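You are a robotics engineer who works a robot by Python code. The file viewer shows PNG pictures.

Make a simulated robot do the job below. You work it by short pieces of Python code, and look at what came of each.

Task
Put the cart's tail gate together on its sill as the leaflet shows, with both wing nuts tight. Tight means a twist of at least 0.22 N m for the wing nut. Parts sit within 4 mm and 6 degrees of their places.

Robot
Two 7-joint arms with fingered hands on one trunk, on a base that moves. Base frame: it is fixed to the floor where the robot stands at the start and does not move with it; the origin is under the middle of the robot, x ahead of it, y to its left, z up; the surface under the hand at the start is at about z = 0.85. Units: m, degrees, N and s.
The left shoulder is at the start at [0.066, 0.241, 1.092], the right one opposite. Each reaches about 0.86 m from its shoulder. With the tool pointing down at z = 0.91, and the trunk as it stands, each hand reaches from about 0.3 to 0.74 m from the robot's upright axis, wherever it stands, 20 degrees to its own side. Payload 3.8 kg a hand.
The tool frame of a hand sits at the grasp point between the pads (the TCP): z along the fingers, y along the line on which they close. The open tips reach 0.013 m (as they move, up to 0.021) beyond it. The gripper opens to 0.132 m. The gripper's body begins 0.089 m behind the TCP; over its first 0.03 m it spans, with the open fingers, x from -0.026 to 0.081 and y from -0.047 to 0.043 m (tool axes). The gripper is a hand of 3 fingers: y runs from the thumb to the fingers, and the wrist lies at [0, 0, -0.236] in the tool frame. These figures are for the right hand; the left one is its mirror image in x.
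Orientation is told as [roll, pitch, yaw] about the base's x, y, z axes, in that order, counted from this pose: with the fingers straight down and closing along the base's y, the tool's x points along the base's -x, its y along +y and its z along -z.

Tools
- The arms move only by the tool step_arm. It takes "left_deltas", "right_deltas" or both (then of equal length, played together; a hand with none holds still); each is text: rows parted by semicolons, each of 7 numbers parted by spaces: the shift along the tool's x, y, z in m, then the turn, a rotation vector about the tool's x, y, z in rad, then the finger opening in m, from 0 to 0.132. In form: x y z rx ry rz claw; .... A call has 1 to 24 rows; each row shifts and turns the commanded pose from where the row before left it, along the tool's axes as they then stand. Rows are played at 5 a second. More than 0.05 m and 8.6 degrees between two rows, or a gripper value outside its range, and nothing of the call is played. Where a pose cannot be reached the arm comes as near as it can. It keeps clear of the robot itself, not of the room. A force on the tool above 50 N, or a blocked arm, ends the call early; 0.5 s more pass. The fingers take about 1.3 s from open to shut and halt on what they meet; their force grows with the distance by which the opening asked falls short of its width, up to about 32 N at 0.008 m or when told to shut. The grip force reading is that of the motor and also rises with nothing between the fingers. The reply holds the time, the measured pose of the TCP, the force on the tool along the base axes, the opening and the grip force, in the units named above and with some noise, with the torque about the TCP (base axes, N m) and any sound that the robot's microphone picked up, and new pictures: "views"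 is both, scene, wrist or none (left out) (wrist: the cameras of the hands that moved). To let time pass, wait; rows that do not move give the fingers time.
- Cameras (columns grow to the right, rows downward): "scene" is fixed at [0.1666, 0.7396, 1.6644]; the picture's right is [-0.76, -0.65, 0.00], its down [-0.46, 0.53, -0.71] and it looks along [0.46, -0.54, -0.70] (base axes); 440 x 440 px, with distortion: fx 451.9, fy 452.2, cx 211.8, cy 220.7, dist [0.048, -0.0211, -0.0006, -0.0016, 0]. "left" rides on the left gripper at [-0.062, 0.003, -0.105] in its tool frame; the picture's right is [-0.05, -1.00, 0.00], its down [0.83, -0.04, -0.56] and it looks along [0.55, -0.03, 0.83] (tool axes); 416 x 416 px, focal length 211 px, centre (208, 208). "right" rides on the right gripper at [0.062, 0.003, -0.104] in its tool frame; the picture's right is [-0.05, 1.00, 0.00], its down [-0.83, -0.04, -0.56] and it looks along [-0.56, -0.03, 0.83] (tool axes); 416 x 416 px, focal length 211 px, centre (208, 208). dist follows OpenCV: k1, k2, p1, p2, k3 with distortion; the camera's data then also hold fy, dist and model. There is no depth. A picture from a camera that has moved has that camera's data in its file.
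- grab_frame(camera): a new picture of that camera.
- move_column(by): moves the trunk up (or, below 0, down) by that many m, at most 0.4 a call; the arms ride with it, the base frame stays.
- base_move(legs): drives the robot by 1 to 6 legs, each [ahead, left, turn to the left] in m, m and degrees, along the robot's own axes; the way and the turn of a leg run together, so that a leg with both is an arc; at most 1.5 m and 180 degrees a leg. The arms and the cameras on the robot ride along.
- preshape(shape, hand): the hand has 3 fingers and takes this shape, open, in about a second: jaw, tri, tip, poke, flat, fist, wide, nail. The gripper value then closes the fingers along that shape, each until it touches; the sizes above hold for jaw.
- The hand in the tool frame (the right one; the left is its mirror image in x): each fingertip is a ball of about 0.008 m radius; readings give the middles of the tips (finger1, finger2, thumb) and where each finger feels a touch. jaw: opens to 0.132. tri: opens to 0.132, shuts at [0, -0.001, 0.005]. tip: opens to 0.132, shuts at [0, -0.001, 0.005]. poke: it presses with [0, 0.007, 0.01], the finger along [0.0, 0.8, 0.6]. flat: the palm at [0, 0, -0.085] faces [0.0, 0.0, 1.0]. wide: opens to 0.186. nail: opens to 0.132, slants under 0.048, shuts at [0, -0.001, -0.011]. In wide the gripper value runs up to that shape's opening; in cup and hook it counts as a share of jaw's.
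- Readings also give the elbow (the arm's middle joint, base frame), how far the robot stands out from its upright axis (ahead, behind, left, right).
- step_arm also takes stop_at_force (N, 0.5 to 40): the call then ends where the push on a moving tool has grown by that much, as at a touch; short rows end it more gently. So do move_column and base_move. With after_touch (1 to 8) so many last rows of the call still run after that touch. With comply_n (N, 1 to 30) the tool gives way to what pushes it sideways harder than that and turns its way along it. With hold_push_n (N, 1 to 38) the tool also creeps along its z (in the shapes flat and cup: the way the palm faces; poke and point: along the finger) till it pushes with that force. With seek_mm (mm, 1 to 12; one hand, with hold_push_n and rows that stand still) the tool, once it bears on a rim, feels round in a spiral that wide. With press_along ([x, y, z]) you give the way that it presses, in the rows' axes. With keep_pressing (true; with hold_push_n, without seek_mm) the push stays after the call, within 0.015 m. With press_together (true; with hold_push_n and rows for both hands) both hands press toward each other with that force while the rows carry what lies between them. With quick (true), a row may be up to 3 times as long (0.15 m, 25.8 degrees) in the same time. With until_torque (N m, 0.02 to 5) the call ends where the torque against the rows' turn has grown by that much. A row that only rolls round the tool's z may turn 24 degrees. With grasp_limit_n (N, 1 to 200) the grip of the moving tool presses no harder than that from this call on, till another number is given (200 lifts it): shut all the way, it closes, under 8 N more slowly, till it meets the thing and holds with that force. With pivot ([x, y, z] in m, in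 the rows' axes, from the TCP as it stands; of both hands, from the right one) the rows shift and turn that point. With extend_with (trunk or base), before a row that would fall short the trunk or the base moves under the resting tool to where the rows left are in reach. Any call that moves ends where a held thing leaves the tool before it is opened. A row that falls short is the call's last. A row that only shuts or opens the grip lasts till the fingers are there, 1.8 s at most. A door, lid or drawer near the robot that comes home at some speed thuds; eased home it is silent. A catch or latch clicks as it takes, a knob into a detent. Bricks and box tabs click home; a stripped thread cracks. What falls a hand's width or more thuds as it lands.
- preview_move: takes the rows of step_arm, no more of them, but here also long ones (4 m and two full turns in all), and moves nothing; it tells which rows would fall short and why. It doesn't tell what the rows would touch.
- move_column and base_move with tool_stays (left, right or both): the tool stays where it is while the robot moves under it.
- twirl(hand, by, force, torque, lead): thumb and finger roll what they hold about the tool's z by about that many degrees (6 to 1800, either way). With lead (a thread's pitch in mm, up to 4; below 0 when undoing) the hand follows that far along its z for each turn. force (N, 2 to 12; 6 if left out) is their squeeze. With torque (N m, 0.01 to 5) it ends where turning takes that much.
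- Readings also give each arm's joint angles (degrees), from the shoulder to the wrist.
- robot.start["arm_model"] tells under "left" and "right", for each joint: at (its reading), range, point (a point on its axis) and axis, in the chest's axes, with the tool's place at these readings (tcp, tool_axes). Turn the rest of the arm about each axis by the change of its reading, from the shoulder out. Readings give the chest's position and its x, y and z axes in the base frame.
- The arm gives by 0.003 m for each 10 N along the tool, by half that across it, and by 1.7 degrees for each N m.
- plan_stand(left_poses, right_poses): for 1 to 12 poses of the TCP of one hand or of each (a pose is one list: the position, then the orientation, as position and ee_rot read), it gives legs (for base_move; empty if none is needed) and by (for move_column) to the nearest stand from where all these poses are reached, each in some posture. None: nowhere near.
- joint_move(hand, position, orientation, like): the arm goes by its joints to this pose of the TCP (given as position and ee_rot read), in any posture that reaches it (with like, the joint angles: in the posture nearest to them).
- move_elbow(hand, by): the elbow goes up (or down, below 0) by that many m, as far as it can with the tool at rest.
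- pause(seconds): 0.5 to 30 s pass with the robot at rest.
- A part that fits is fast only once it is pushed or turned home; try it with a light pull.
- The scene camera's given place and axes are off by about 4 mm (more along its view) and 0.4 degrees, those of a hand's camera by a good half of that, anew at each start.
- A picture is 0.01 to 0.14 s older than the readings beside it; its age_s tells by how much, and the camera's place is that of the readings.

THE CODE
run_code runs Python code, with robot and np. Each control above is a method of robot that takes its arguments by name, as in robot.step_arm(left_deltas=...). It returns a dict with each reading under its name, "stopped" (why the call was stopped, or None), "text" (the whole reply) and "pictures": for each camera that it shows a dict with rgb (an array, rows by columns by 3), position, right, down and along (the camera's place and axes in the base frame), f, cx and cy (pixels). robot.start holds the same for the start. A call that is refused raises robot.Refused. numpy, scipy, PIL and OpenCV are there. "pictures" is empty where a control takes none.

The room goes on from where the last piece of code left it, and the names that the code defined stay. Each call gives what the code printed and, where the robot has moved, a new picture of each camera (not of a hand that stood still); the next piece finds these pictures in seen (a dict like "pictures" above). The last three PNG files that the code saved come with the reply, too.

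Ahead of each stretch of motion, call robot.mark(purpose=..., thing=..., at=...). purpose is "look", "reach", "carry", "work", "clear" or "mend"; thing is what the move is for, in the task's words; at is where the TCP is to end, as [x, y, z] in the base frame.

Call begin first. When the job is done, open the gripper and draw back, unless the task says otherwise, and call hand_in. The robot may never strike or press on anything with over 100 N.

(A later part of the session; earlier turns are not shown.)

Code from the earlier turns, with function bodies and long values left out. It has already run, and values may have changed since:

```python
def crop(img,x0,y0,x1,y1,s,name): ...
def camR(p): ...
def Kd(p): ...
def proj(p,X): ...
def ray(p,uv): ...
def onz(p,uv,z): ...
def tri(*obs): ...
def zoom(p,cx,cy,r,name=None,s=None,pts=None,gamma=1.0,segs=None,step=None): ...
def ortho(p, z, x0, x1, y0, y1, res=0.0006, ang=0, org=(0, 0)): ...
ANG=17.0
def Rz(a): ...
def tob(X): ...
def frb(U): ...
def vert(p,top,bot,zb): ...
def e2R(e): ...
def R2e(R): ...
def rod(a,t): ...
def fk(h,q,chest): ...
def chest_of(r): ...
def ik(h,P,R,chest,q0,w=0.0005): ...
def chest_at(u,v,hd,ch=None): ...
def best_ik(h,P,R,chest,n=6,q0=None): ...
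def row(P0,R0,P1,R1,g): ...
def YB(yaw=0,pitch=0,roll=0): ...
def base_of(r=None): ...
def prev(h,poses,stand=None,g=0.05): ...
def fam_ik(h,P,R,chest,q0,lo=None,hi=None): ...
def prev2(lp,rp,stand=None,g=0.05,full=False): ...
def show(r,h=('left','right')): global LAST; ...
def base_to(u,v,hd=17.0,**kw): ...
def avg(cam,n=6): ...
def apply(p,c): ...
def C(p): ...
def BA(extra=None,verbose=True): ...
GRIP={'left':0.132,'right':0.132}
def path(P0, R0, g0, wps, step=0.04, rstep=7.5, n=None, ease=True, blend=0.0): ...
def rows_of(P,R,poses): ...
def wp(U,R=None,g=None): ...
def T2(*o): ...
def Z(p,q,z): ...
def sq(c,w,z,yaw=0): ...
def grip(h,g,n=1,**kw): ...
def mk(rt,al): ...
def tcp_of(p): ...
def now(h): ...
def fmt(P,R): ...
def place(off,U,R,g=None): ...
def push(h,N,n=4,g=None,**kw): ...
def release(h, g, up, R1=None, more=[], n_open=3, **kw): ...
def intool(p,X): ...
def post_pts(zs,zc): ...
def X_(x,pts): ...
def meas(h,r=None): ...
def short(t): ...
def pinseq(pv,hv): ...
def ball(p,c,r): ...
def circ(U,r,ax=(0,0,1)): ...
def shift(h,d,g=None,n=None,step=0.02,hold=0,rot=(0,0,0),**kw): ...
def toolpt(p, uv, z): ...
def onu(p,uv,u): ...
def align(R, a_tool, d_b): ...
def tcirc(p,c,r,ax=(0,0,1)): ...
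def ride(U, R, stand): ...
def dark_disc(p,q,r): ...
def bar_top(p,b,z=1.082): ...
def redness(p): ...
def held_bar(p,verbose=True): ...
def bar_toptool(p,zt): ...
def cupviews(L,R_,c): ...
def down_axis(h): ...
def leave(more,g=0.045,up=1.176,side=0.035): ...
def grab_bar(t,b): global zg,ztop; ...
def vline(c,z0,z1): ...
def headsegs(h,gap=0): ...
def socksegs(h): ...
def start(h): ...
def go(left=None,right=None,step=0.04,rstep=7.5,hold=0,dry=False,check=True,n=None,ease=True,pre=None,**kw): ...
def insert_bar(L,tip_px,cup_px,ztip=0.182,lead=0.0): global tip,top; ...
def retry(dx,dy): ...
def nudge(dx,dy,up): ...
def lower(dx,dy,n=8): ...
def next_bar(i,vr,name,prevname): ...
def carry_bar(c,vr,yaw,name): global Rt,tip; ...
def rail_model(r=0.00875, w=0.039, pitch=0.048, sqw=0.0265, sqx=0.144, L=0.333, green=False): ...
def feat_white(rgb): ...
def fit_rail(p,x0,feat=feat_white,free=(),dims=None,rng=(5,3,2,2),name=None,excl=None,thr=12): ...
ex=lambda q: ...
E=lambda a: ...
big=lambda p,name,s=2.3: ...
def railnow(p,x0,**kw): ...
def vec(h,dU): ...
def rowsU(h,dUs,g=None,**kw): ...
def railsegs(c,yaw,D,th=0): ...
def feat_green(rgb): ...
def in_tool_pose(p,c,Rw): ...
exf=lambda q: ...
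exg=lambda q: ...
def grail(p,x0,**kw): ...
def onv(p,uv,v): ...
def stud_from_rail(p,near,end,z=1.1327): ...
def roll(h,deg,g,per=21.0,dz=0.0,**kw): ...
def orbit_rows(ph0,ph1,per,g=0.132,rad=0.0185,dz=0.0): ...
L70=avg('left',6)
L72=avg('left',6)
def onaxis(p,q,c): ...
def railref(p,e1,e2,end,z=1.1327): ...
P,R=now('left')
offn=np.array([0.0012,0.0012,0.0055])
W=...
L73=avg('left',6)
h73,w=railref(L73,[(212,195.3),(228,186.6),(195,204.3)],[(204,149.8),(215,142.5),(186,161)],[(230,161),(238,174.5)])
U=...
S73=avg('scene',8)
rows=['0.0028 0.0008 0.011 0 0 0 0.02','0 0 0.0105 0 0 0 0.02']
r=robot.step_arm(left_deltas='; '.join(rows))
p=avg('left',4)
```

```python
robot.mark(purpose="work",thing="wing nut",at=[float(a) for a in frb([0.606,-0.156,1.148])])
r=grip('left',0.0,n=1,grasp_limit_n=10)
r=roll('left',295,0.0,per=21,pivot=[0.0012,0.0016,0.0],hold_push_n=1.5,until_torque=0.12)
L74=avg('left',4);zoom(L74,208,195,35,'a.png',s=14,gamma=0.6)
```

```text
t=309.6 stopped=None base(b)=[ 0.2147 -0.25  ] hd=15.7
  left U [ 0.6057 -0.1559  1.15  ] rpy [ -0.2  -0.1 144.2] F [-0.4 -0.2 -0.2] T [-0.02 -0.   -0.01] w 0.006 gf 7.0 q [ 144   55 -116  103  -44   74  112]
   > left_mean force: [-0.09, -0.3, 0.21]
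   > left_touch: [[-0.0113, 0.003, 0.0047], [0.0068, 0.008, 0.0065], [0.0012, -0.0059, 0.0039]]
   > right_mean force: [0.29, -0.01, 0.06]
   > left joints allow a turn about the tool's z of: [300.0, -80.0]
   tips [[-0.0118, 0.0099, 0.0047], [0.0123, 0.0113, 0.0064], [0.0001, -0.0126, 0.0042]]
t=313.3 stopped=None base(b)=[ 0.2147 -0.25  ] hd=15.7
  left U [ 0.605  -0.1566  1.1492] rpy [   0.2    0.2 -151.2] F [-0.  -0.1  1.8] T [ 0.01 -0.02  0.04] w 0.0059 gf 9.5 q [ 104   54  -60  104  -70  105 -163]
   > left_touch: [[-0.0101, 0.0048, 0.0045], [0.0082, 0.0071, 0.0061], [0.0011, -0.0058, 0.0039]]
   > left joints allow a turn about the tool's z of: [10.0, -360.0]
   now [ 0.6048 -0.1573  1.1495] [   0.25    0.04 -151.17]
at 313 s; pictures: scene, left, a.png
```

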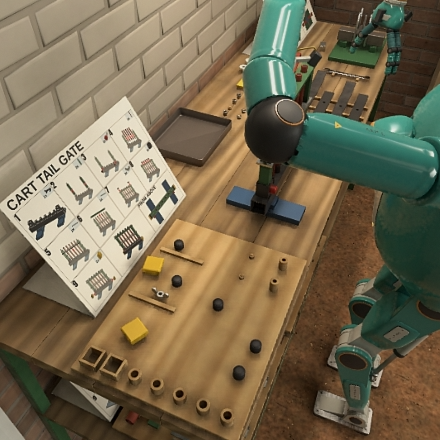

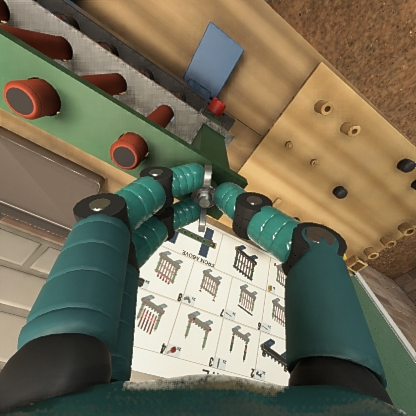

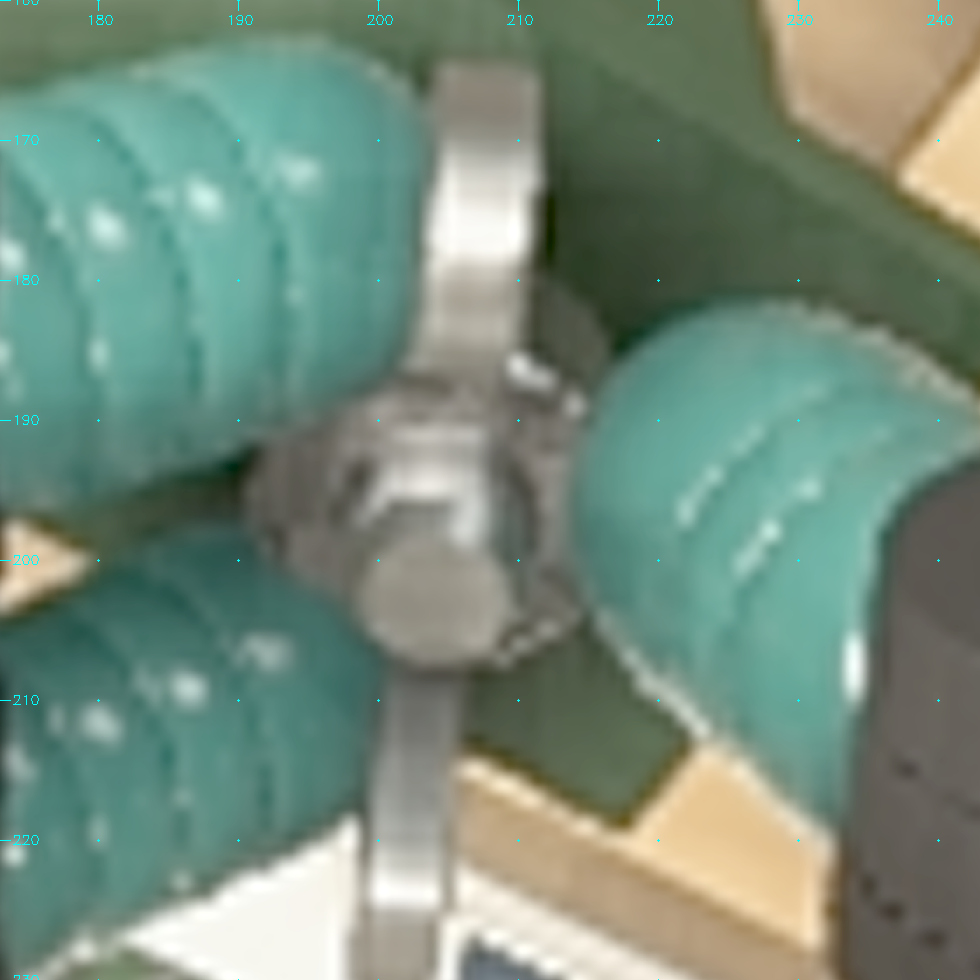

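```python
def rewind(deg,piv,up=0.021,g=0.02,dz=0.0):
    n=int(np.ceil(deg/23.0))
    rows=['0 0 0 0 0 0 %.4f'%g]+['0 0 %.5f 0 0 0 %.4f'%(-up,g)]+['0 0 0 0 0 %.5f %.4f'%(-np.radians(deg)/n,g)]*n+['0 0 %.5f 0 0 0 %.4f'%(d,g) for d in (up*0.6,up*0.4+dz)]
    t=robot.preview_move(left_deltas='; '.join(rows))['text'].split('\n')[0]
    if 'every row' not in t: print(t);raise RuntimeError('not moved')
    r=robot.step_arm(left_deltas='; '.join(rows),pivot=piv);GRIP['left']=g;show(r,'left');print('   now',fmt(*now('left')));return r
r=rewind(360,[0.0012,0.0016,0.0],dz=-0.001)
p=avg('left',4);zoom(p,208,195,35,'a.png',s=14,gamma=0.6)
```

```text
t=319.3 stopped=None base(b)=[ 0.2147 -0.25  ] hd=15.7
  left U [ 0.6053 -0.1555  1.1499] rpy [   0.2    0.3 -150.7] F [ 0.8 -0.2  0.5] T [-0.   -0.01 -0.02] w 0.0197 gf 0.0 q [ 149   52 -124  104  -39   69  173]
   > left joints allow a turn about the tool's z of: [360.0, -10.0]
   now [ 0.6051 -0.1571  1.1506] [   0.14    0.23 -150.67]
at 319 s; pictures: scene, left, a.png
```

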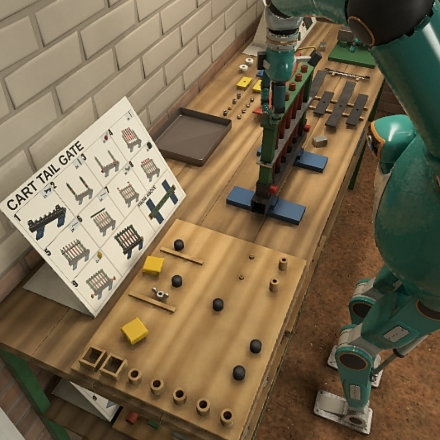

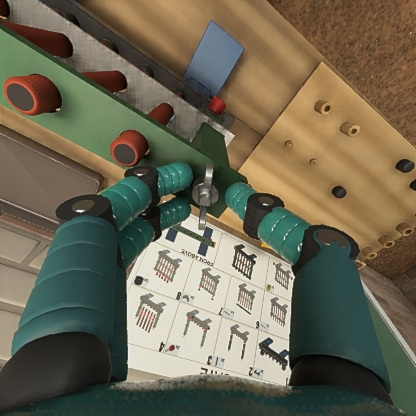

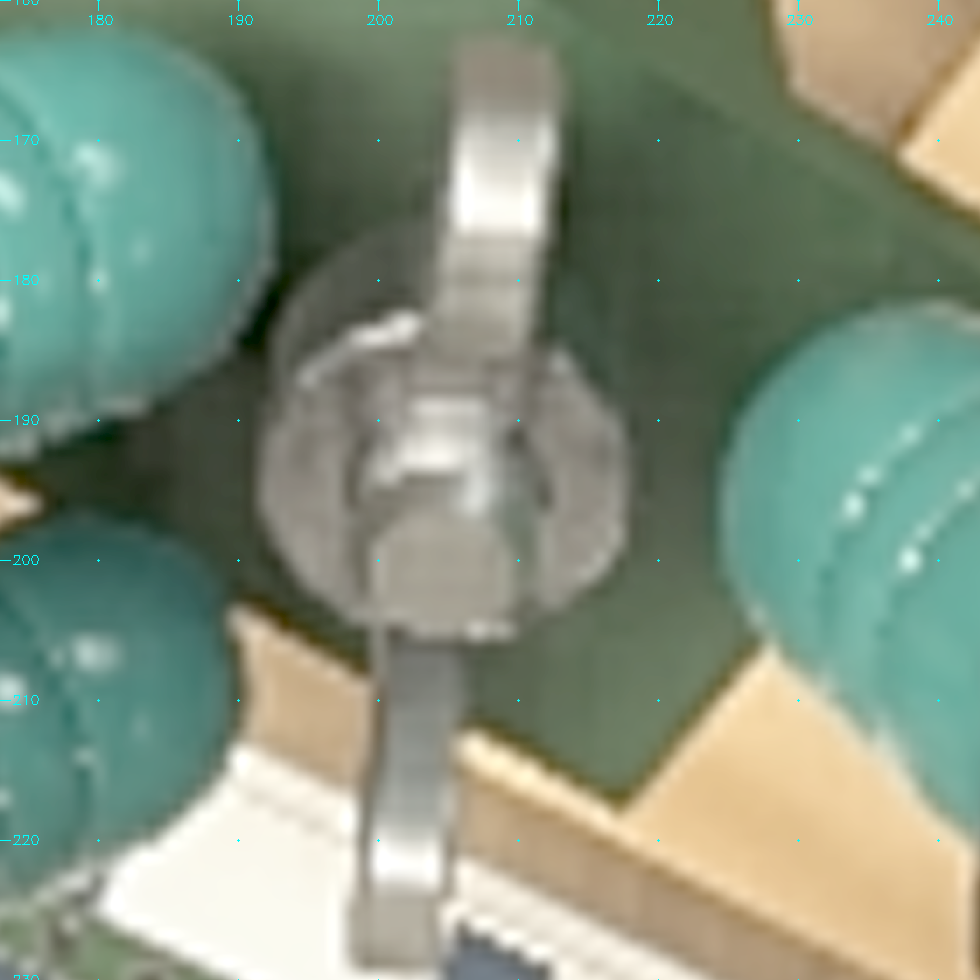

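```python
r=grip('left',0.0,n=1,grasp_limit_n=14)
r=roll('left',360,0.0,per=18,dz=0.0013,pivot=[0.0008,0.0016,0.0],until_torque=0.12)
L75=avg('left',4);zoom(L75,208,195,35,'a.png',s=14,gamma=0.6)
```

```text
t=320.4 stopped=None base(b)=[ 0.2147 -0.25  ] hd=15.7
  left U [ 0.6039 -0.1558  1.1489] rpy [   0.2    0.3 -150.7] F [-1.1 -0.1 -0.4] T [ 0.01 -0.01  0.02] w 0.0072 gf 14.0 q [ 149   52 -124  104  -39   69  173]
   > left_mean force: [-0.22, -0.04, -0.09]
   > left_touch: [[-0.0087, 0.0069, 0.0046], [0.0088, 0.0072, 0.0056], [0.0004, -0.0049, 0.0046]]
   > right_mean force: [-0.03, -0.05, 0.16]
   > left joints allow a turn about the tool's z of: [360.0, -10.0]
   tips [[-0.0112, 0.0091, 0.0052], [0.0124, 0.012, 0.005], [0.0004, -0.0104, 0.004]]
t=324.8 stopped=None base(b)=[ 0.2147 -0.25  ] hd=15.7
  left U [ 0.6044 -0.1554  1.1477] rpy [   0.     0.2 -151. ] F [-1.7  1.9  3.4] T [0.05 0.03 0.09] w 0.0066 gf 13.9 q [ 107   55  -65  104  -68  102 -164]
   > left_touch: [[-0.0112, 0.0052, 0.0057], [0.0091, 0.0072, 0.0051], [0.0, -0.0067, 0.0059]]
   > left joints allow a turn about the tool's z of: [10.0, -360.0]
   now [ 0.6064 -0.156   1.1478] [  -0.07    0.28 -151.07]
at 325 s; pictures: scene, left, a.png
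```

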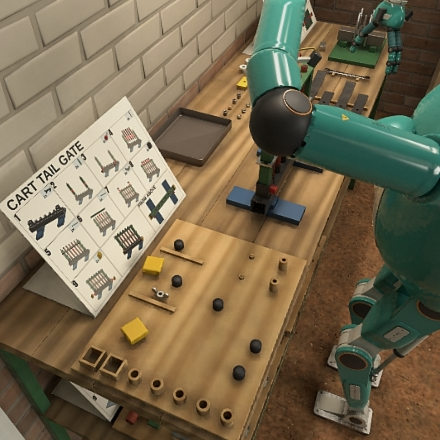

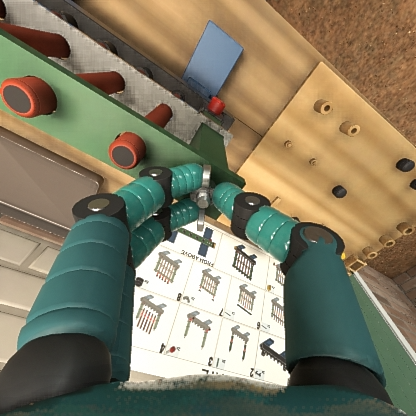

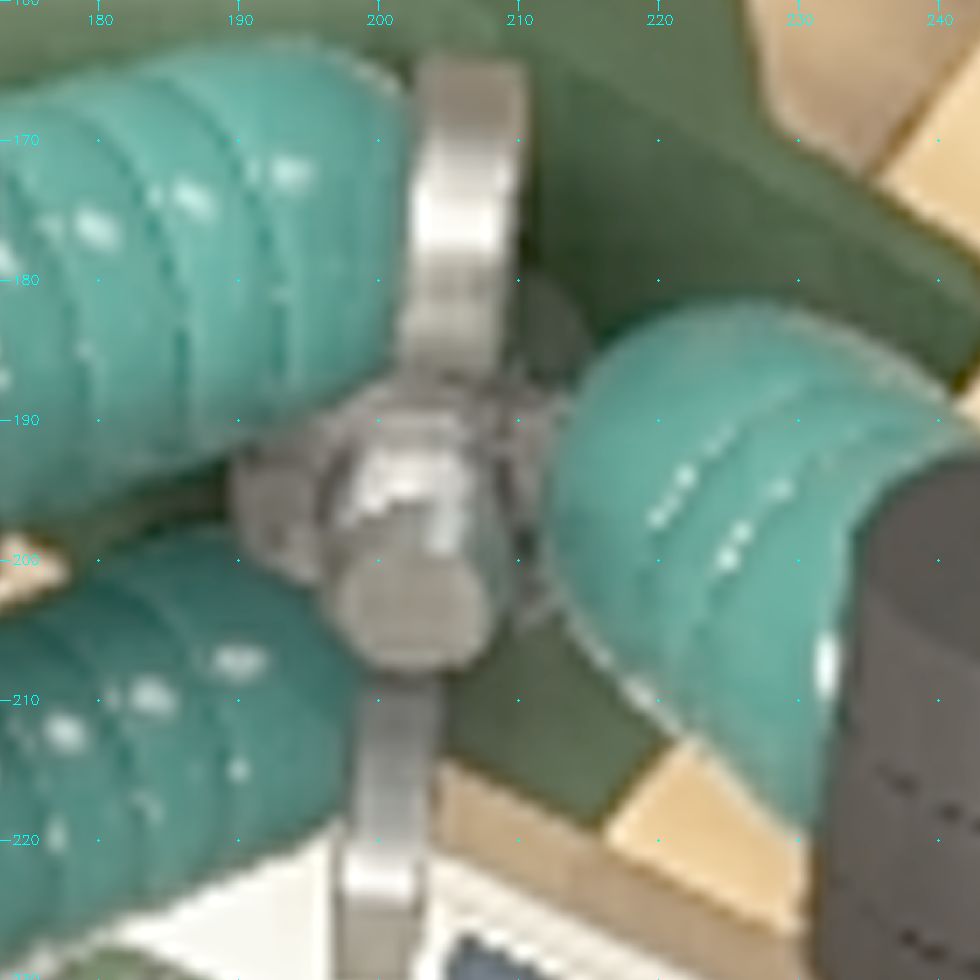

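```python
r=roll('left',8,0.0,per=4,dz=-0.0004,pivot=[0.0008,0.0016,0.0])
Ts=[]
r=robot.pause(seconds=0.5);show(r,'left')
L76=avg('left',4);zoom(L76,208,195,40,'a.png',s=12,gamma=0.6)
print(robot.grab_frame(camera='left').keys())
```

```text
t=325.5 stopped=None base(b)=[ 0.2147 -0.25  ] hd=15.7
  left U [ 0.6048 -0.1554  1.1478] rpy [  -0.2    0.3 -158.6] F [-1.5  2.5  0.7] T [-0.01  0.    0.04] w 0.0069 gf 14.1 q [ 106   55  -64  104  -68  102 -171]
   > left_touch: [[-0.0112, 0.0048, 0.0046], [0.0096, 0.0075, 0.0046], [-0.0002, -0.0066, 0.0047]]
   > left joints allow a turn about the tool's z of: [0.0, -360.0]
   now [ 0.6061 -0.1565  1.1482] [  -0.2     0.28 -158.68]
t=326.0 stopped=None base(b)=[ 0.2147 -0.25  ] hd=15.7
  left U [ 0.6046 -0.1557  1.1479] rpy [  -0.2    0.3 -158.5] F [-1.   1.3  0.2] T [0.08 0.02 0.03] w 0.0069 gf 14.2 q [ 107   55  -64  104  -68  102 -171]
   > left_mean force: [-1.52, 1.56, 0.74]
   > left_touch: [[-0.01, 0.0048, 0.0043], [0.0083, 0.0075, 0.0049], [0.0008, -0.0053, 0.0049]]
   > right_mean force: [0.57, 0.16, -0.23]
dict_keys(['stopped', 'text', 'taken', 'pictures'])
at 326 s; pictures: scene, left, a.png
```

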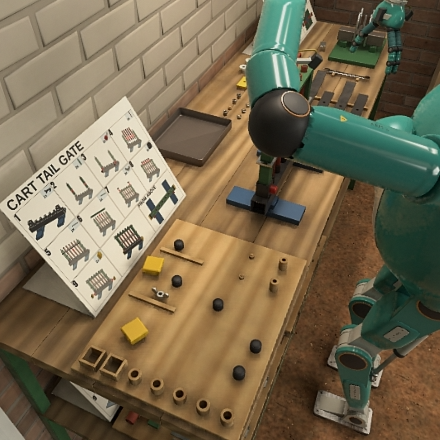

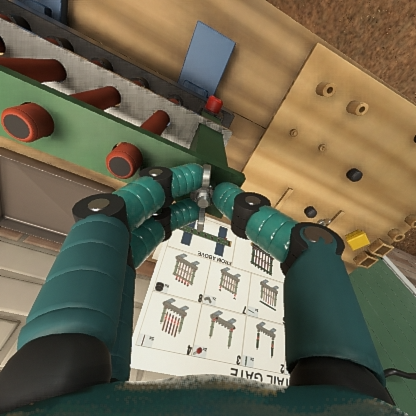

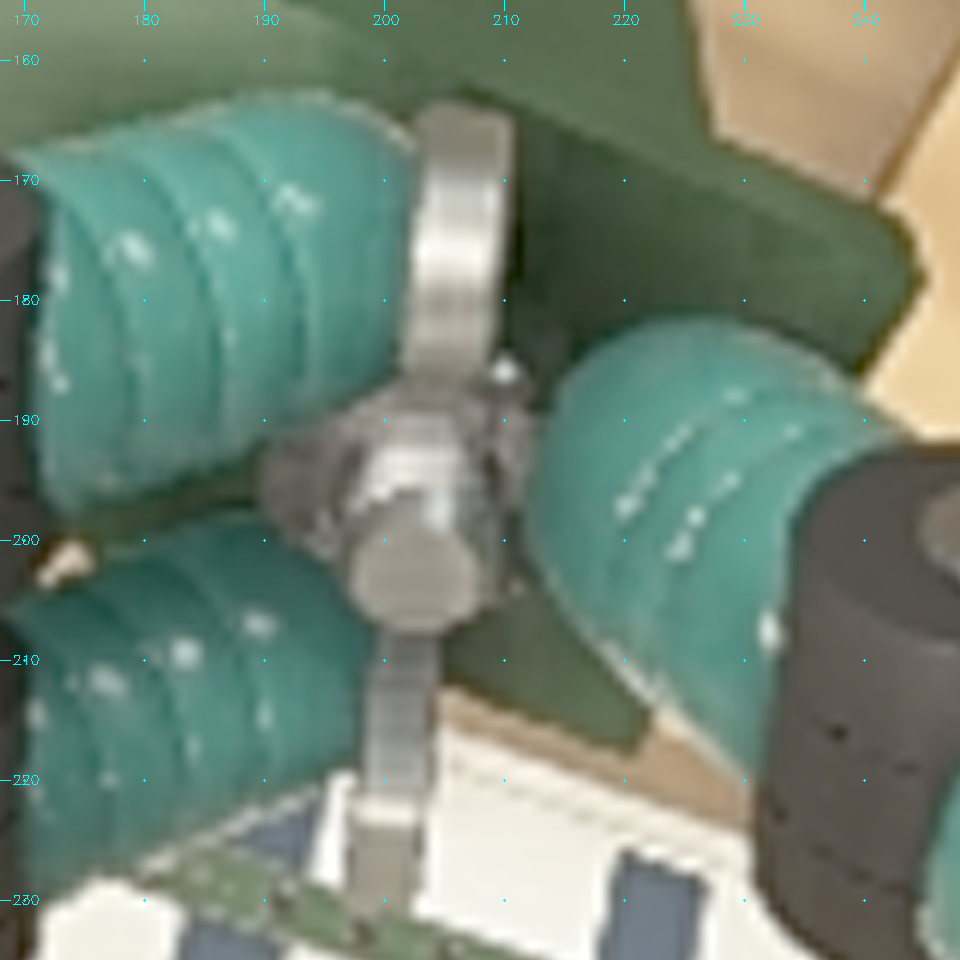

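```python
def wingang(p,q1,q2,z):
    a=toolpt(p,q1,z);b=toolpt(p,q2,z);return np.degrees(np.arctan2(b[1]-a[1],b[0]-a[0]))%180,(a+b)/2
print(wingang(L76,(205.8,175.5),(200.3,222),-0.0035))
A=toolpt(L76,(202.7,195.7),0.005);print(A)
phi=wingang(L76,(205.8,175.5),(200.3,222),-0.0035)[0];phi=phi-180 if phi>90 else phi
delta=287-phi;n=13
piv=[float(A[0]-0.0005),float(A[1]+0.0008),0.0]
tgt=np.array([0.0065,-0.0013])
d=A[:2]-tgt
rows=['0 0 0 0 0 0 0.022','0 0 -0.024 0 0 0 0.026']+['0 0 0 0 0 %.5f %.4f'%(-np.radians(delta)/n,0.034)]*n+['%.5f %.5f 0.004 0 0 0 0.034'%tuple(d)]
print(robot.preview_move(left_deltas='; '.join(rows))['text'].split('\n')[0])
robot.mark(purpose="reach",thing="wing nut",at=[float(a) for a in frb([0.602,-0.153,1.150])])
r=robot.step_arm(left_deltas='; '.join(rows),pivot=piv);GRIP['left']=0.034;show(r,'left')
L77=avg('left',4);print(fmt(*tcp_of(L77)));zoom(L77,208,190,50,'a.png',s=10,gamma=0.6);print(r['left_fingertips'])
```

```text
(np.float64(3.5345136822968906), array([-0.0012,  0.0021, -0.0035]))
[0.0008 0.0023 0.005 ]
every row is in reach
t=330.5 stopped=None base(b)=[ 0.2146 -0.25  ] hd=15.7
  left U [ 0.6019 -0.1536  1.1662] rpy [ -0.5  -0.1 124.9] F [ 0.9 -0.5  0. ] T [-0.01  0.01  0.01] w 0.0344 gf 0.0 q [ 142   56 -111  103  -46   78   95]
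   > left joints allow a turn about the tool's z of: [280.0, -100.0]
[ 0.6004 -0.1544  1.1677] [ -0.32  -0.14 124.83]
[[-0.0114, 0.0241, 0.0052], [0.0117, 0.0251, 0.0044], [-0.0001, -0.0261, 0.0048]]
at 331 s; pictures: scene, left, a.png
```

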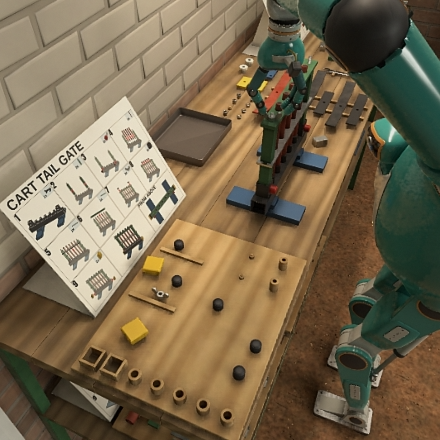

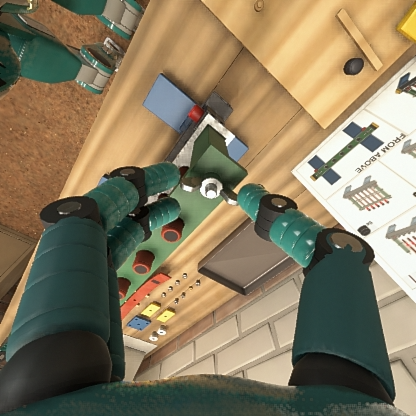

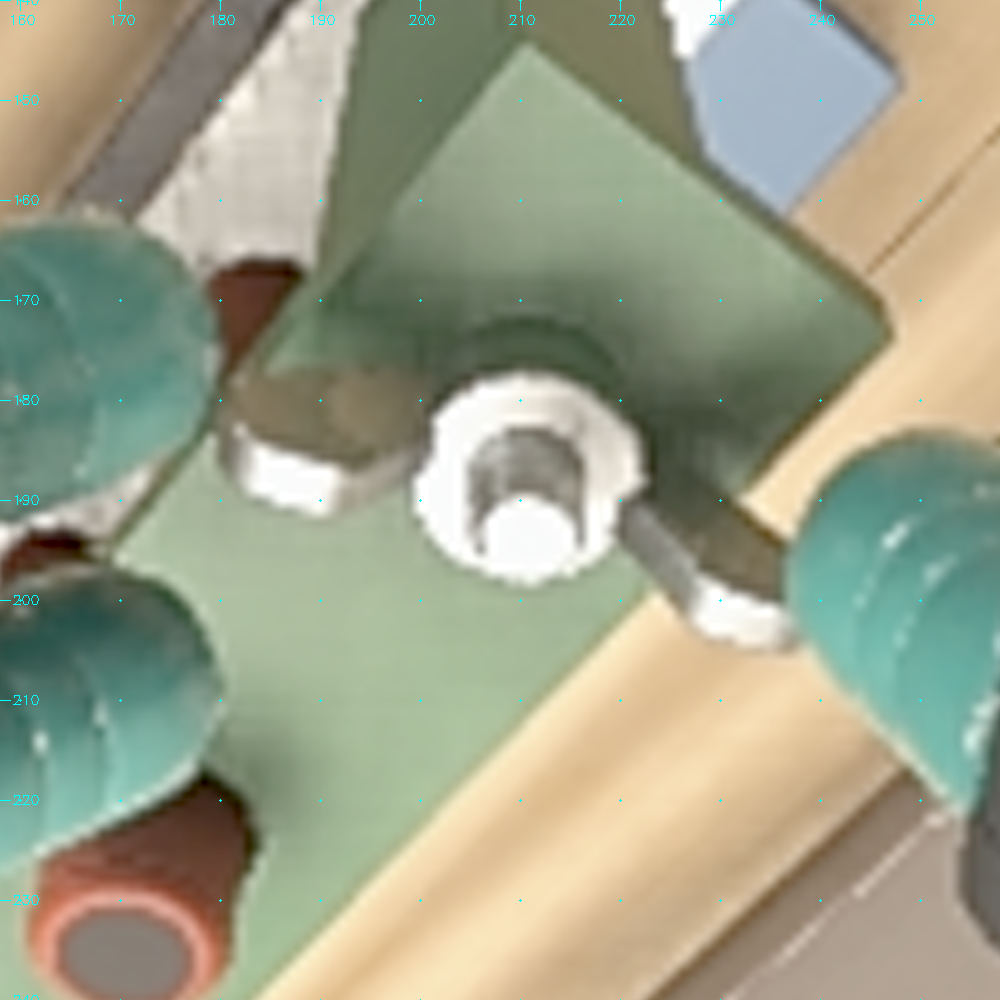

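```python
h77,w=railref(L77,[(195,164),(175,188.7)],[(240,180.5),(205,217.5)],[(220,151),(240,167.8)]);print(h77,w,'tip',onaxis(L77,(211,193.8),h77),'hubtop',onaxis(L77,(210.8,187.3),h77))
U=Z(L77,(210.8,187.3),1.143);A=intool(L77,U);print(U,A,onaxis(L77,(211,193.8),U))
print(wingang(L77,(187,188),(232,202),A[2]-0.0085))
```

```text
[ 0.6063 -0.1579] 0.0333820083854206 tip (np.float64(1.150563460336858), np.float64(0.00038471916382397994)) hubtop (np.float64(1.1415898593207723), np.float64(0.0003954414072554999))
[ 0.6061 -0.1571  1.143 ] [ 0.0055 -0.003   0.0247] (np.float64(1.151875734185007), np.float64(1.0605175319416005e-05))
(np.float64(106.76074891633341), array([ 0.0068, -0.0025,  0.0162]))
at 331 s; pictures: none, as the robot has not moved
```

```python
rows=['-0.0003 -0.0015 0.009 0 0 0 0.034','0 0 0.0082 0 0 0 0.034','0 0 0 0 0 0 0.025','0 0 0 0 0 0 0.016']
r=robot.step_arm(left_deltas='; '.join(rows),grasp_limit_n=200,stop_at_force=6);GRIP['left']=0.016;show(r,'left')
L78=avg('left',4);print(fmt(*tcp_of(L78)));zoom(L78,208,195,50,'a.png',s=10,gamma=0.6);print(r['left_fingertips'])
```

```text
t=332.9 stopped=None base(b)=[ 0.2147 -0.25  ] hd=15.7
  left U [ 0.6031 -0.1526  1.1509] rpy [ -0.5   0.  124.8] F [-1.7  2.2  4.6] T [-0.02  0.01  0.01] w 0.0139 gf 6.2 q [ 141   57 -112  104  -47   76   96]
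   > left_mean force: [-0.87, 1.29, 2.02]
   > left_touch: [-, [0.0081, 0.0083, 0.0055], [0.0039, -0.0051, 0.0038]]
   > right_mean force: [0.41, 0.02, 0.35]
   > left joints allow a turn about the tool's z of: [280.0, -100.0]
[ 0.6018 -0.1533  1.1522] [ -0.36  -0.03 124.73]
[[-0.0122, 0.0075, 0.0015], [0.0122, 0.0117, 0.004], [0.0003, -0.0086, -0.0005]]
at 333 s; pictures: scene, left, a.png
```

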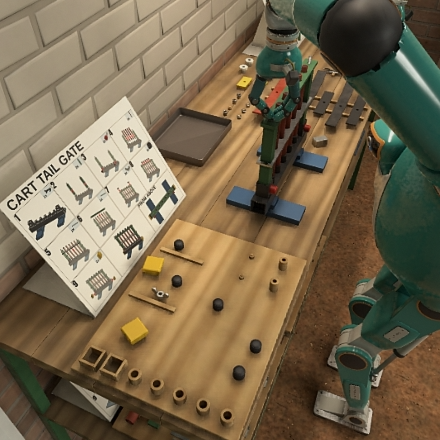

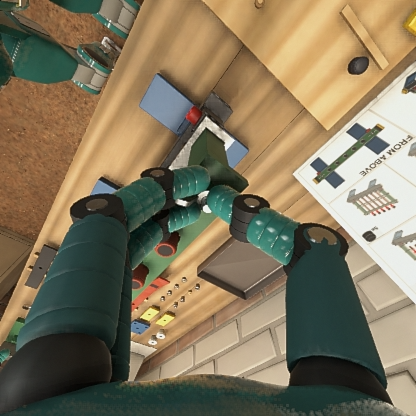

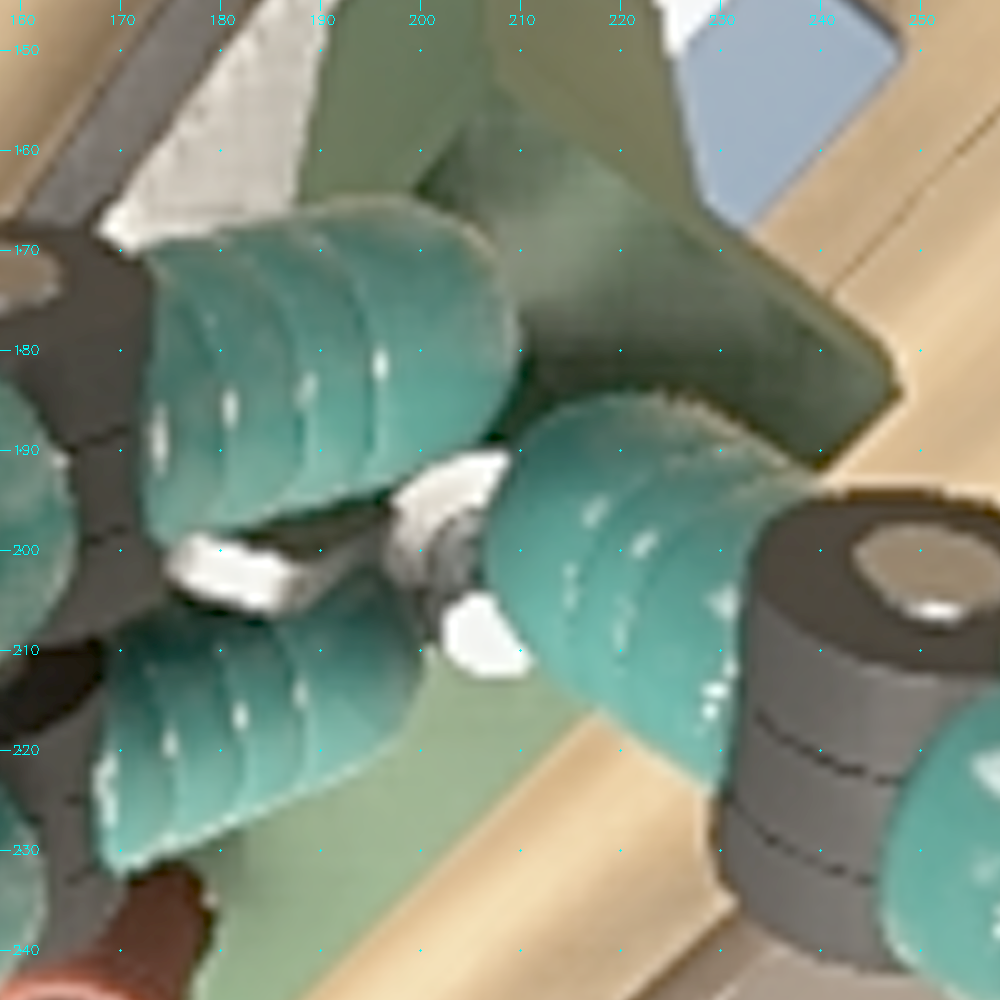

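```python
r=grip('left',0.016,n=2)
L78=avg('left',4);print(fmt(*tcp_of(L78)));zoom(L78,208,195,50,'a.png',s=10,gamma=0.6)
```

```text
t=333.8 stopped=None base(b)=[ 0.2147 -0.25  ] hd=15.7
  left U [ 0.603  -0.1531  1.1537] rpy [ -0.4   0.2 124.9] F [-2.4  0.8  5.8] T [ 0.01 -0.02  0.04] w 0.0121 gf 0.5 q [ 141   57 -112  104  -47   76   96]
   > left_mean force: [-1.57, 1.0, 5.84]
   > left_touch: [-, [0.0046, 0.0114, 0.005], [0.004, -0.0079, 0.007]]
   > right_mean force: [0.23, -0.05, -0.03]
   > left joints allow a turn about the tool's z of: [280.0, -100.0]
   tips [[-0.0116, 0.0125, 0.0051], [0.0119, 0.0131, 0.0055], [0.0005, -0.0099, 0.002]]
[ 0.6011 -0.154   1.1521] [ -0.49  -0.02 124.81]
at 334 s; pictures: scene, a.png
```

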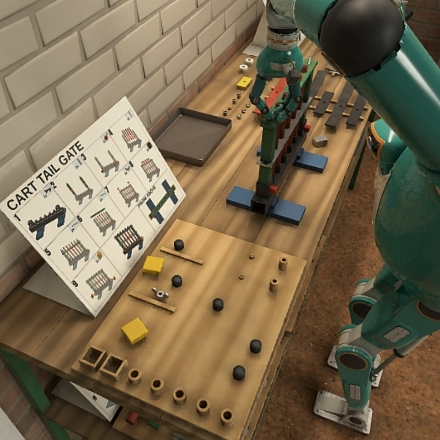

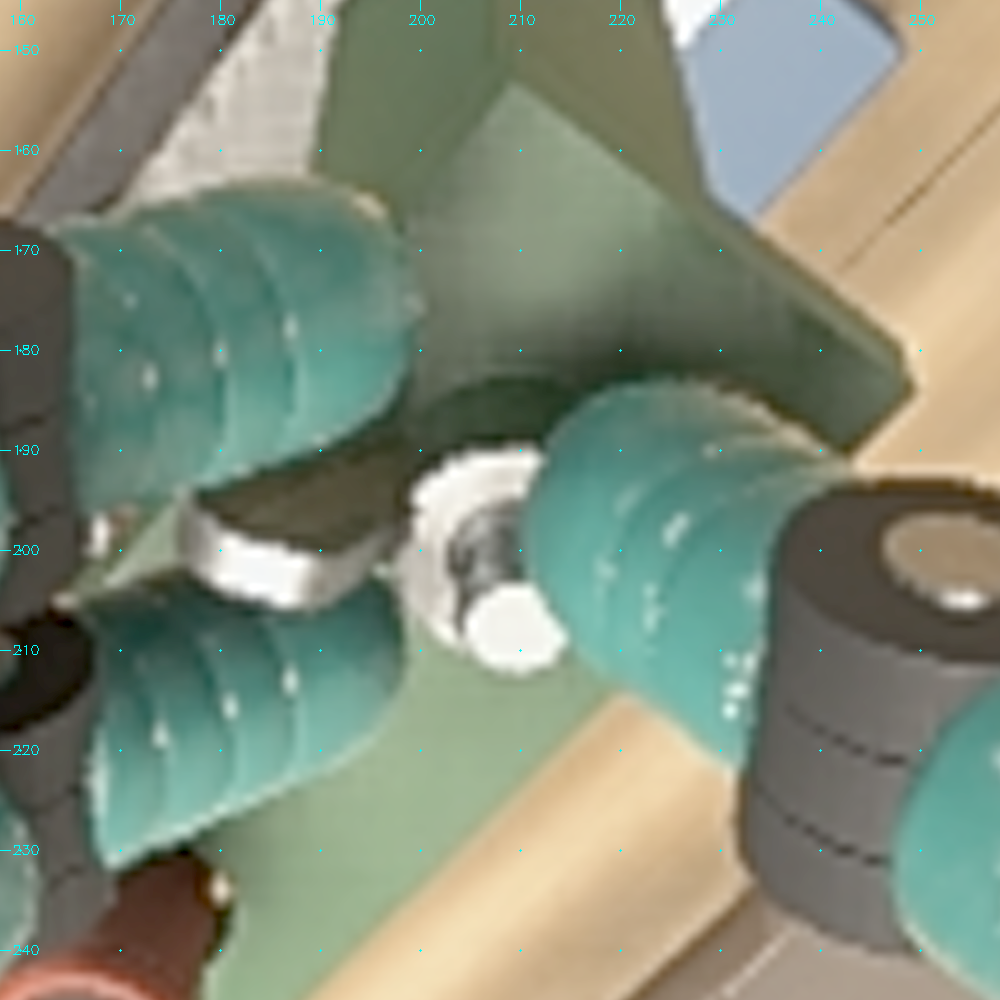

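```python
r=grip('left',0.020,n=2)
L78=avg('left',4);print(fmt(*tcp_of(L78)));zoom(L78,208,195,50,'a.png',s=10,gamma=0.6)
```

```text
t=335.8 stopped=None base(b)=[ 0.2147 -0.25  ] hd=15.7
  left U [ 0.6015 -0.1535  1.1581] rpy [ -0.4   0.  124.7] F [0.6 0.6 0. ] T [ 0.01 -0.    0.04] w 0.0194 gf 0.1 q [ 142   57 -111  104  -47   77   96]
   > left_mean force: [-0.38, 0.24, 0.15]
   > right_mean force: [0.17, -0.11, 0.02]
   > left joints allow a turn about the tool's z of: [280.0, -100.0]
   tips [[-0.012, 0.0177, 0.0042], [0.0119, 0.0175, 0.0044], [0.0001, -0.0201, 0.0043]]
[ 0.6019 -0.1549  1.1585] [ -0.42  -0.01 124.69]
at 336 s; pictures: scene, left, a.png
```

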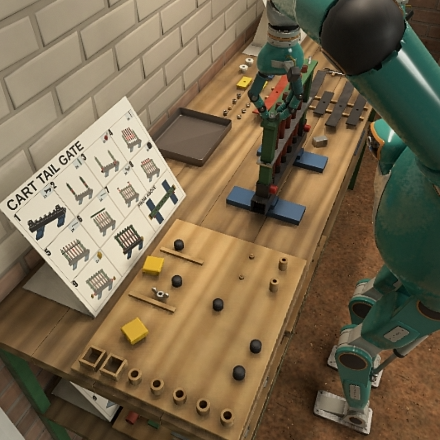

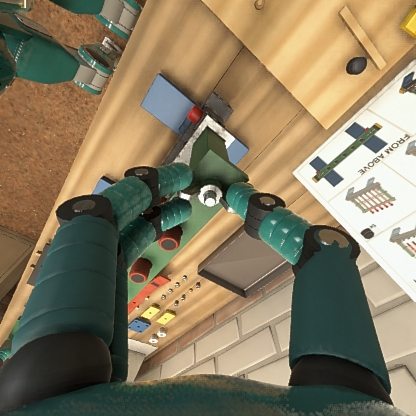

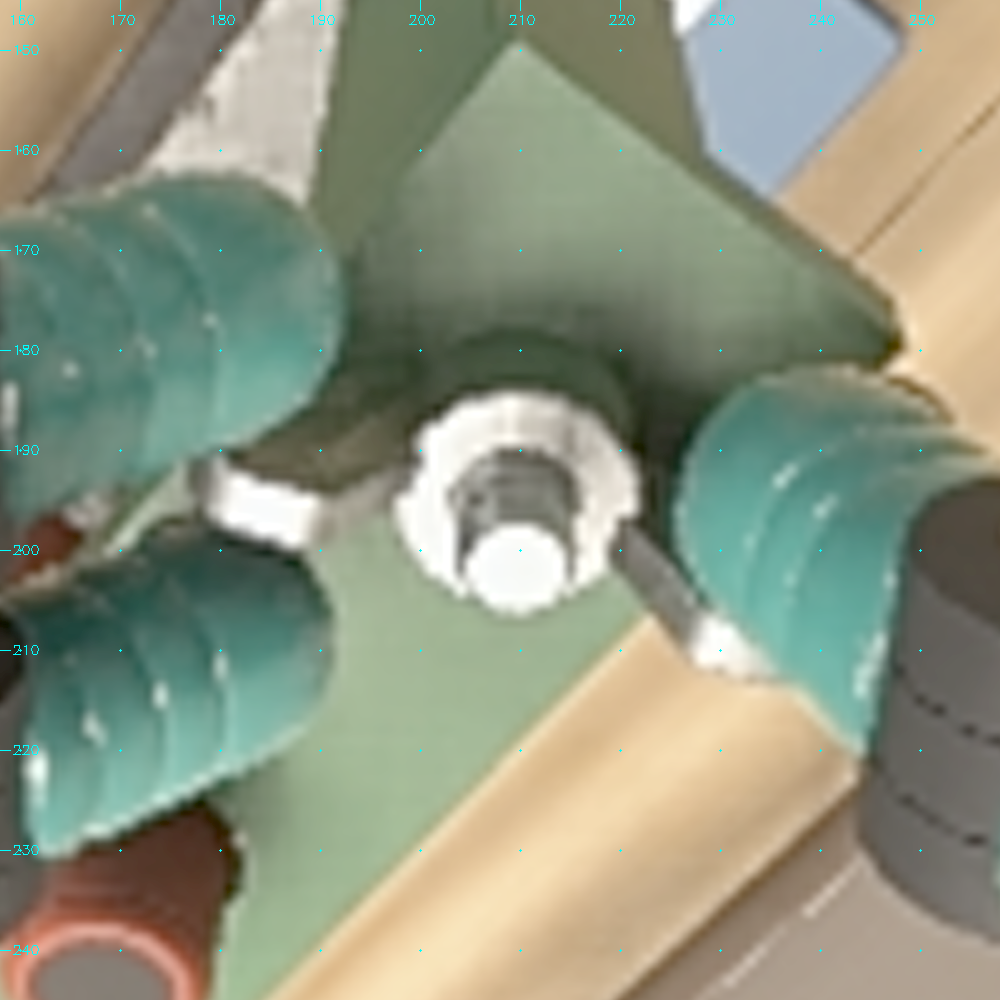

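```python
U=Z(L78,(209.8,195),1.1428);A=intool(L78,U);print(U,A,wingang(L78,(184.5,196),(230.5,210),A[2]-0.0085))
d=A[:2]-np.array([0.0065,-0.0018])
rows=['%.5f %.5f 0.005 0 0 0 0.020'%tuple(d),'0 0 0.0045 0 0 0 0.020']
r=robot.step_arm(left_deltas='; '.join(rows),stop_at_force=4);show(r,'left')
L79=avg('left',4);print(fmt(*tcp_of(L79)));zoom(L79,208,195,50,'a.png',s=10,gamma=0.6);print(r['left_fingertips'])
```

```text
[ 0.6075 -0.1588  1.1428] [ 0.0064 -0.0023  0.0157] (np.float64(106.8427305638784), array([ 0.0073, -0.0012,  0.0072]))
t=336.9 stopped=stopped in row 2 (left hand): the force on the tool changed by as much as was asked; the commanded pose now lies on the row's line, as far along as the tool got base(b)=[ 0.2148 -0.25  ] hd=15.7
  left U [ 0.6012 -0.1521  1.15  ] rpy [ -0.3  -0.1 124.9] F [0.6 0.1 0.1] T [ 0.02  0.01 -0.02] w 0.0196 gf 0.1 q [ 141   57 -111  105  -48   76   96]
   > left joints allow a turn about the tool's z of: [280.0, -100.0]
   > stopped in row 2 (left hand): the force on the tool changed by as much as was asked; the commanded pose now lies on the row's line, as far along as the tool got
[ 0.6013 -0.1535  1.1499] [ -0.38  -0.13 124.79]
[[-0.012, 0.0177, 0.0042], [0.0119, 0.0175, 0.0044], [0.0001, -0.0201, 0.0043]]
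at 337 s; pictures: scene, left, a.png
```

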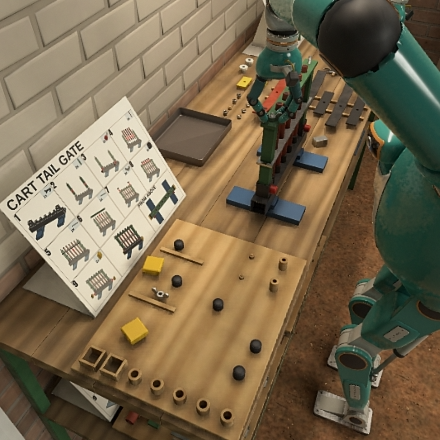

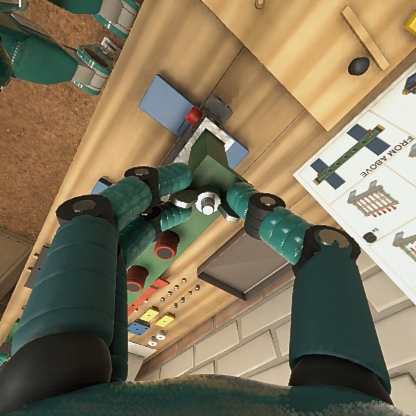

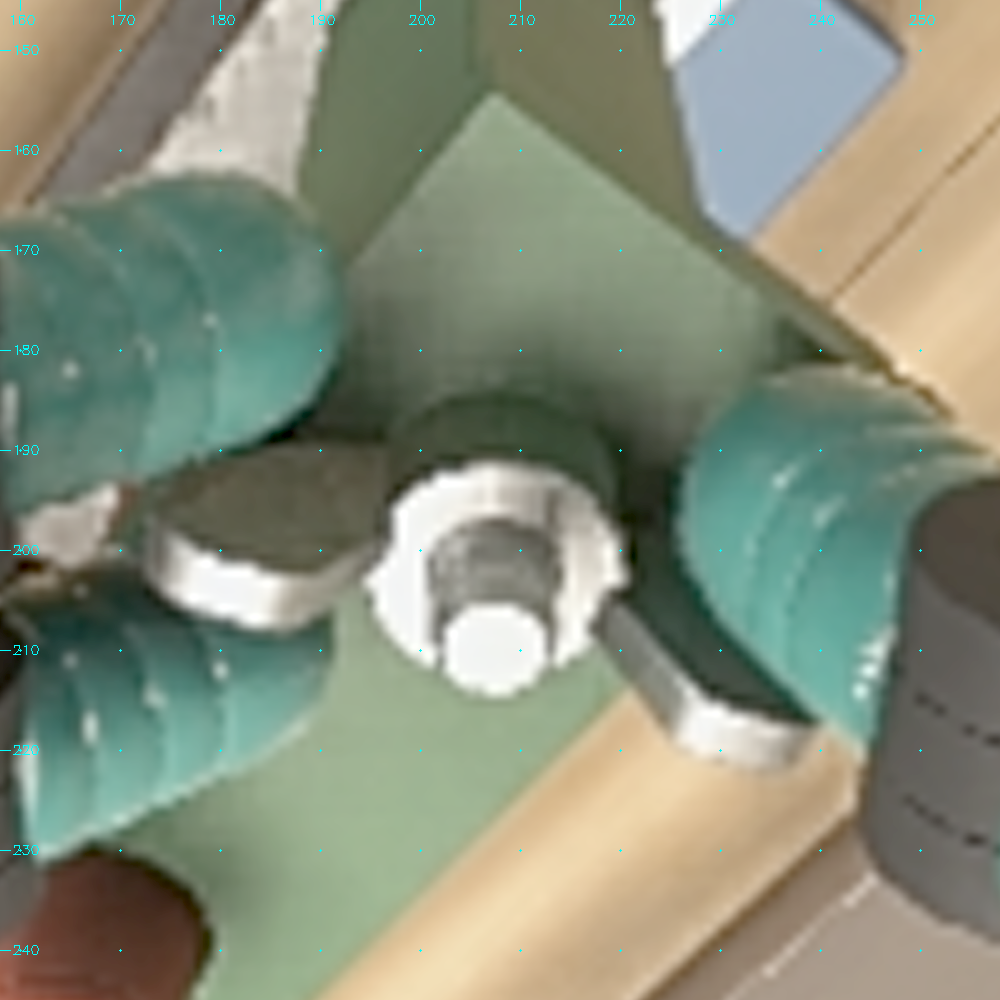

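```python
A=toolpt(L79,(207.6,202.2),0.0071);print(A)
pivC=[float(A[0]-0.0005),float(A[1]+0.0006),0.0]
robot.mark(purpose="work",thing="wing nut",at=[float(a) for a in frb([0.604,-0.157,1.150])])
r=roll('left',240,0.020,per=10,pivot=pivC,until_torque=0.15)
print(r['left_fingertips'])
L80=avg('left',4);zoom(L80,208,195,50,'a.png',s=10,gamma=0.6)
```

```text
[ 0.0066 -0.0009  0.0071]
t=339.4 stopped=stopped in row 10 (left hand): the torque grew by the amount asked; the commanded pose is now the measured one base(b)=[ 0.2147 -0.25  ] hd=15.7
  left U [ 0.612  -0.1541  1.1522] rpy [-0.3 -0.2 38. ] F [-1.4 -0.6 -0.6] T [-0.01  0.01  0.06] w 0.0191 gf 0.0 q [129  58 -95 103 -56  85  15]
   > left_touch: [-, [0.0045, 0.0165, 0.0044], [0.0082, -0.0188, 0.0033]]
   > left joints allow a turn about the tool's z of: [200.0, -190.0]
   > stopped in row 10 (left hand): the torque grew by the amount asked; the commanded pose is now the measured one
   now [ 0.6103 -0.1538  1.1522] [-0.25 -0.27 37.94]
[[-0.012, 0.0177, 0.0042], [0.0119, 0.0175, 0.0044], [-0.0004, -0.0195, 0.005]]
at 339 s; pictures: scene, left, a.png
```

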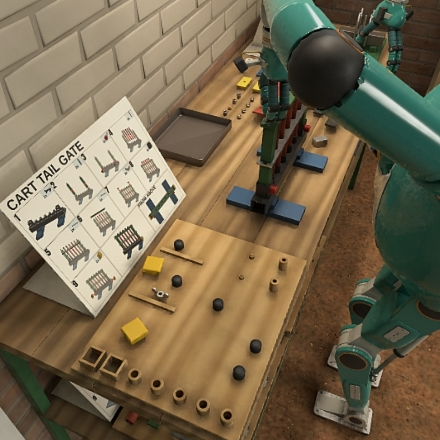

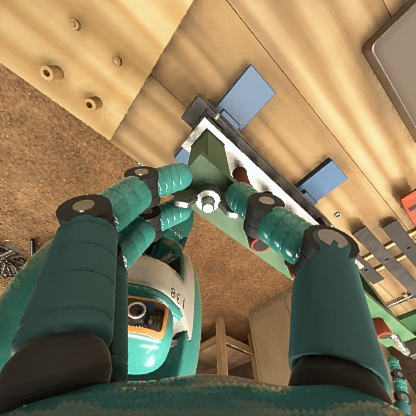

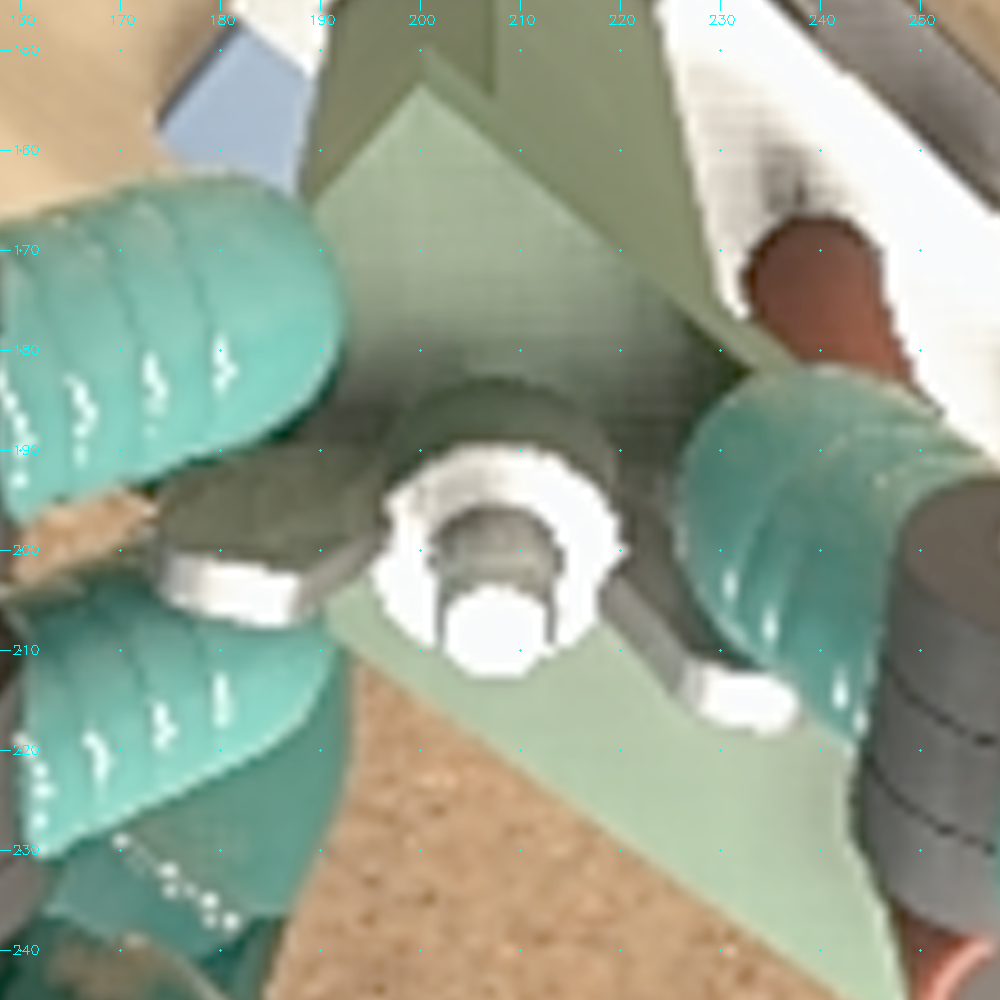

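```python
y0=R2e(Rz(-ANG)@now('left')[1])[2]
r=roll('left',48,0.020,per=2,dz=0.001,pivot=pivC,until_torque=0.27)
print(r['left_fingertips'],'turned',y0-R2e(Rz(-ANG)@now('left')[1])[2])
L81=avg('left',4);zoom(L81,208,195,50,'a.png',s=10,gamma=0.6)
```

```text
t=342.2 stopped=stopped in row 7 (left hand): the torque grew by the amount asked; the commanded pose is now the measured one base(b)=[ 0.2147 -0.25  ] hd=15.7
  left U [ 0.6112 -0.1542  1.1567] rpy [-0.6 -0.9 26.4] F [ 1.3  0.5 -0.7] T [ 0.01 -0.01  0.23] w 0.0201 gf 0.1 q [127  59 -92 103 -57  86   4]
   > left_touch: [-, [0.0059, 0.0184, 0.0051], [0.0072, -0.0189, 0.0021]]
   > left joints allow a turn about the tool's z of: [180.0, -200.0]
   > stopped in row 7 (left hand): the torque grew by the amount asked; the commanded pose is now the measured one
   now [ 0.6097 -0.1531  1.1566] [-0.53 -0.99 26.38]
[[-0.012, 0.0177, 0.0042], [0.0119, 0.0175, 0.0044], [0.0, -0.0193, 0.0036]] turned 11.563798791571969
at 342 s; pictures: scene, left, a.png
```

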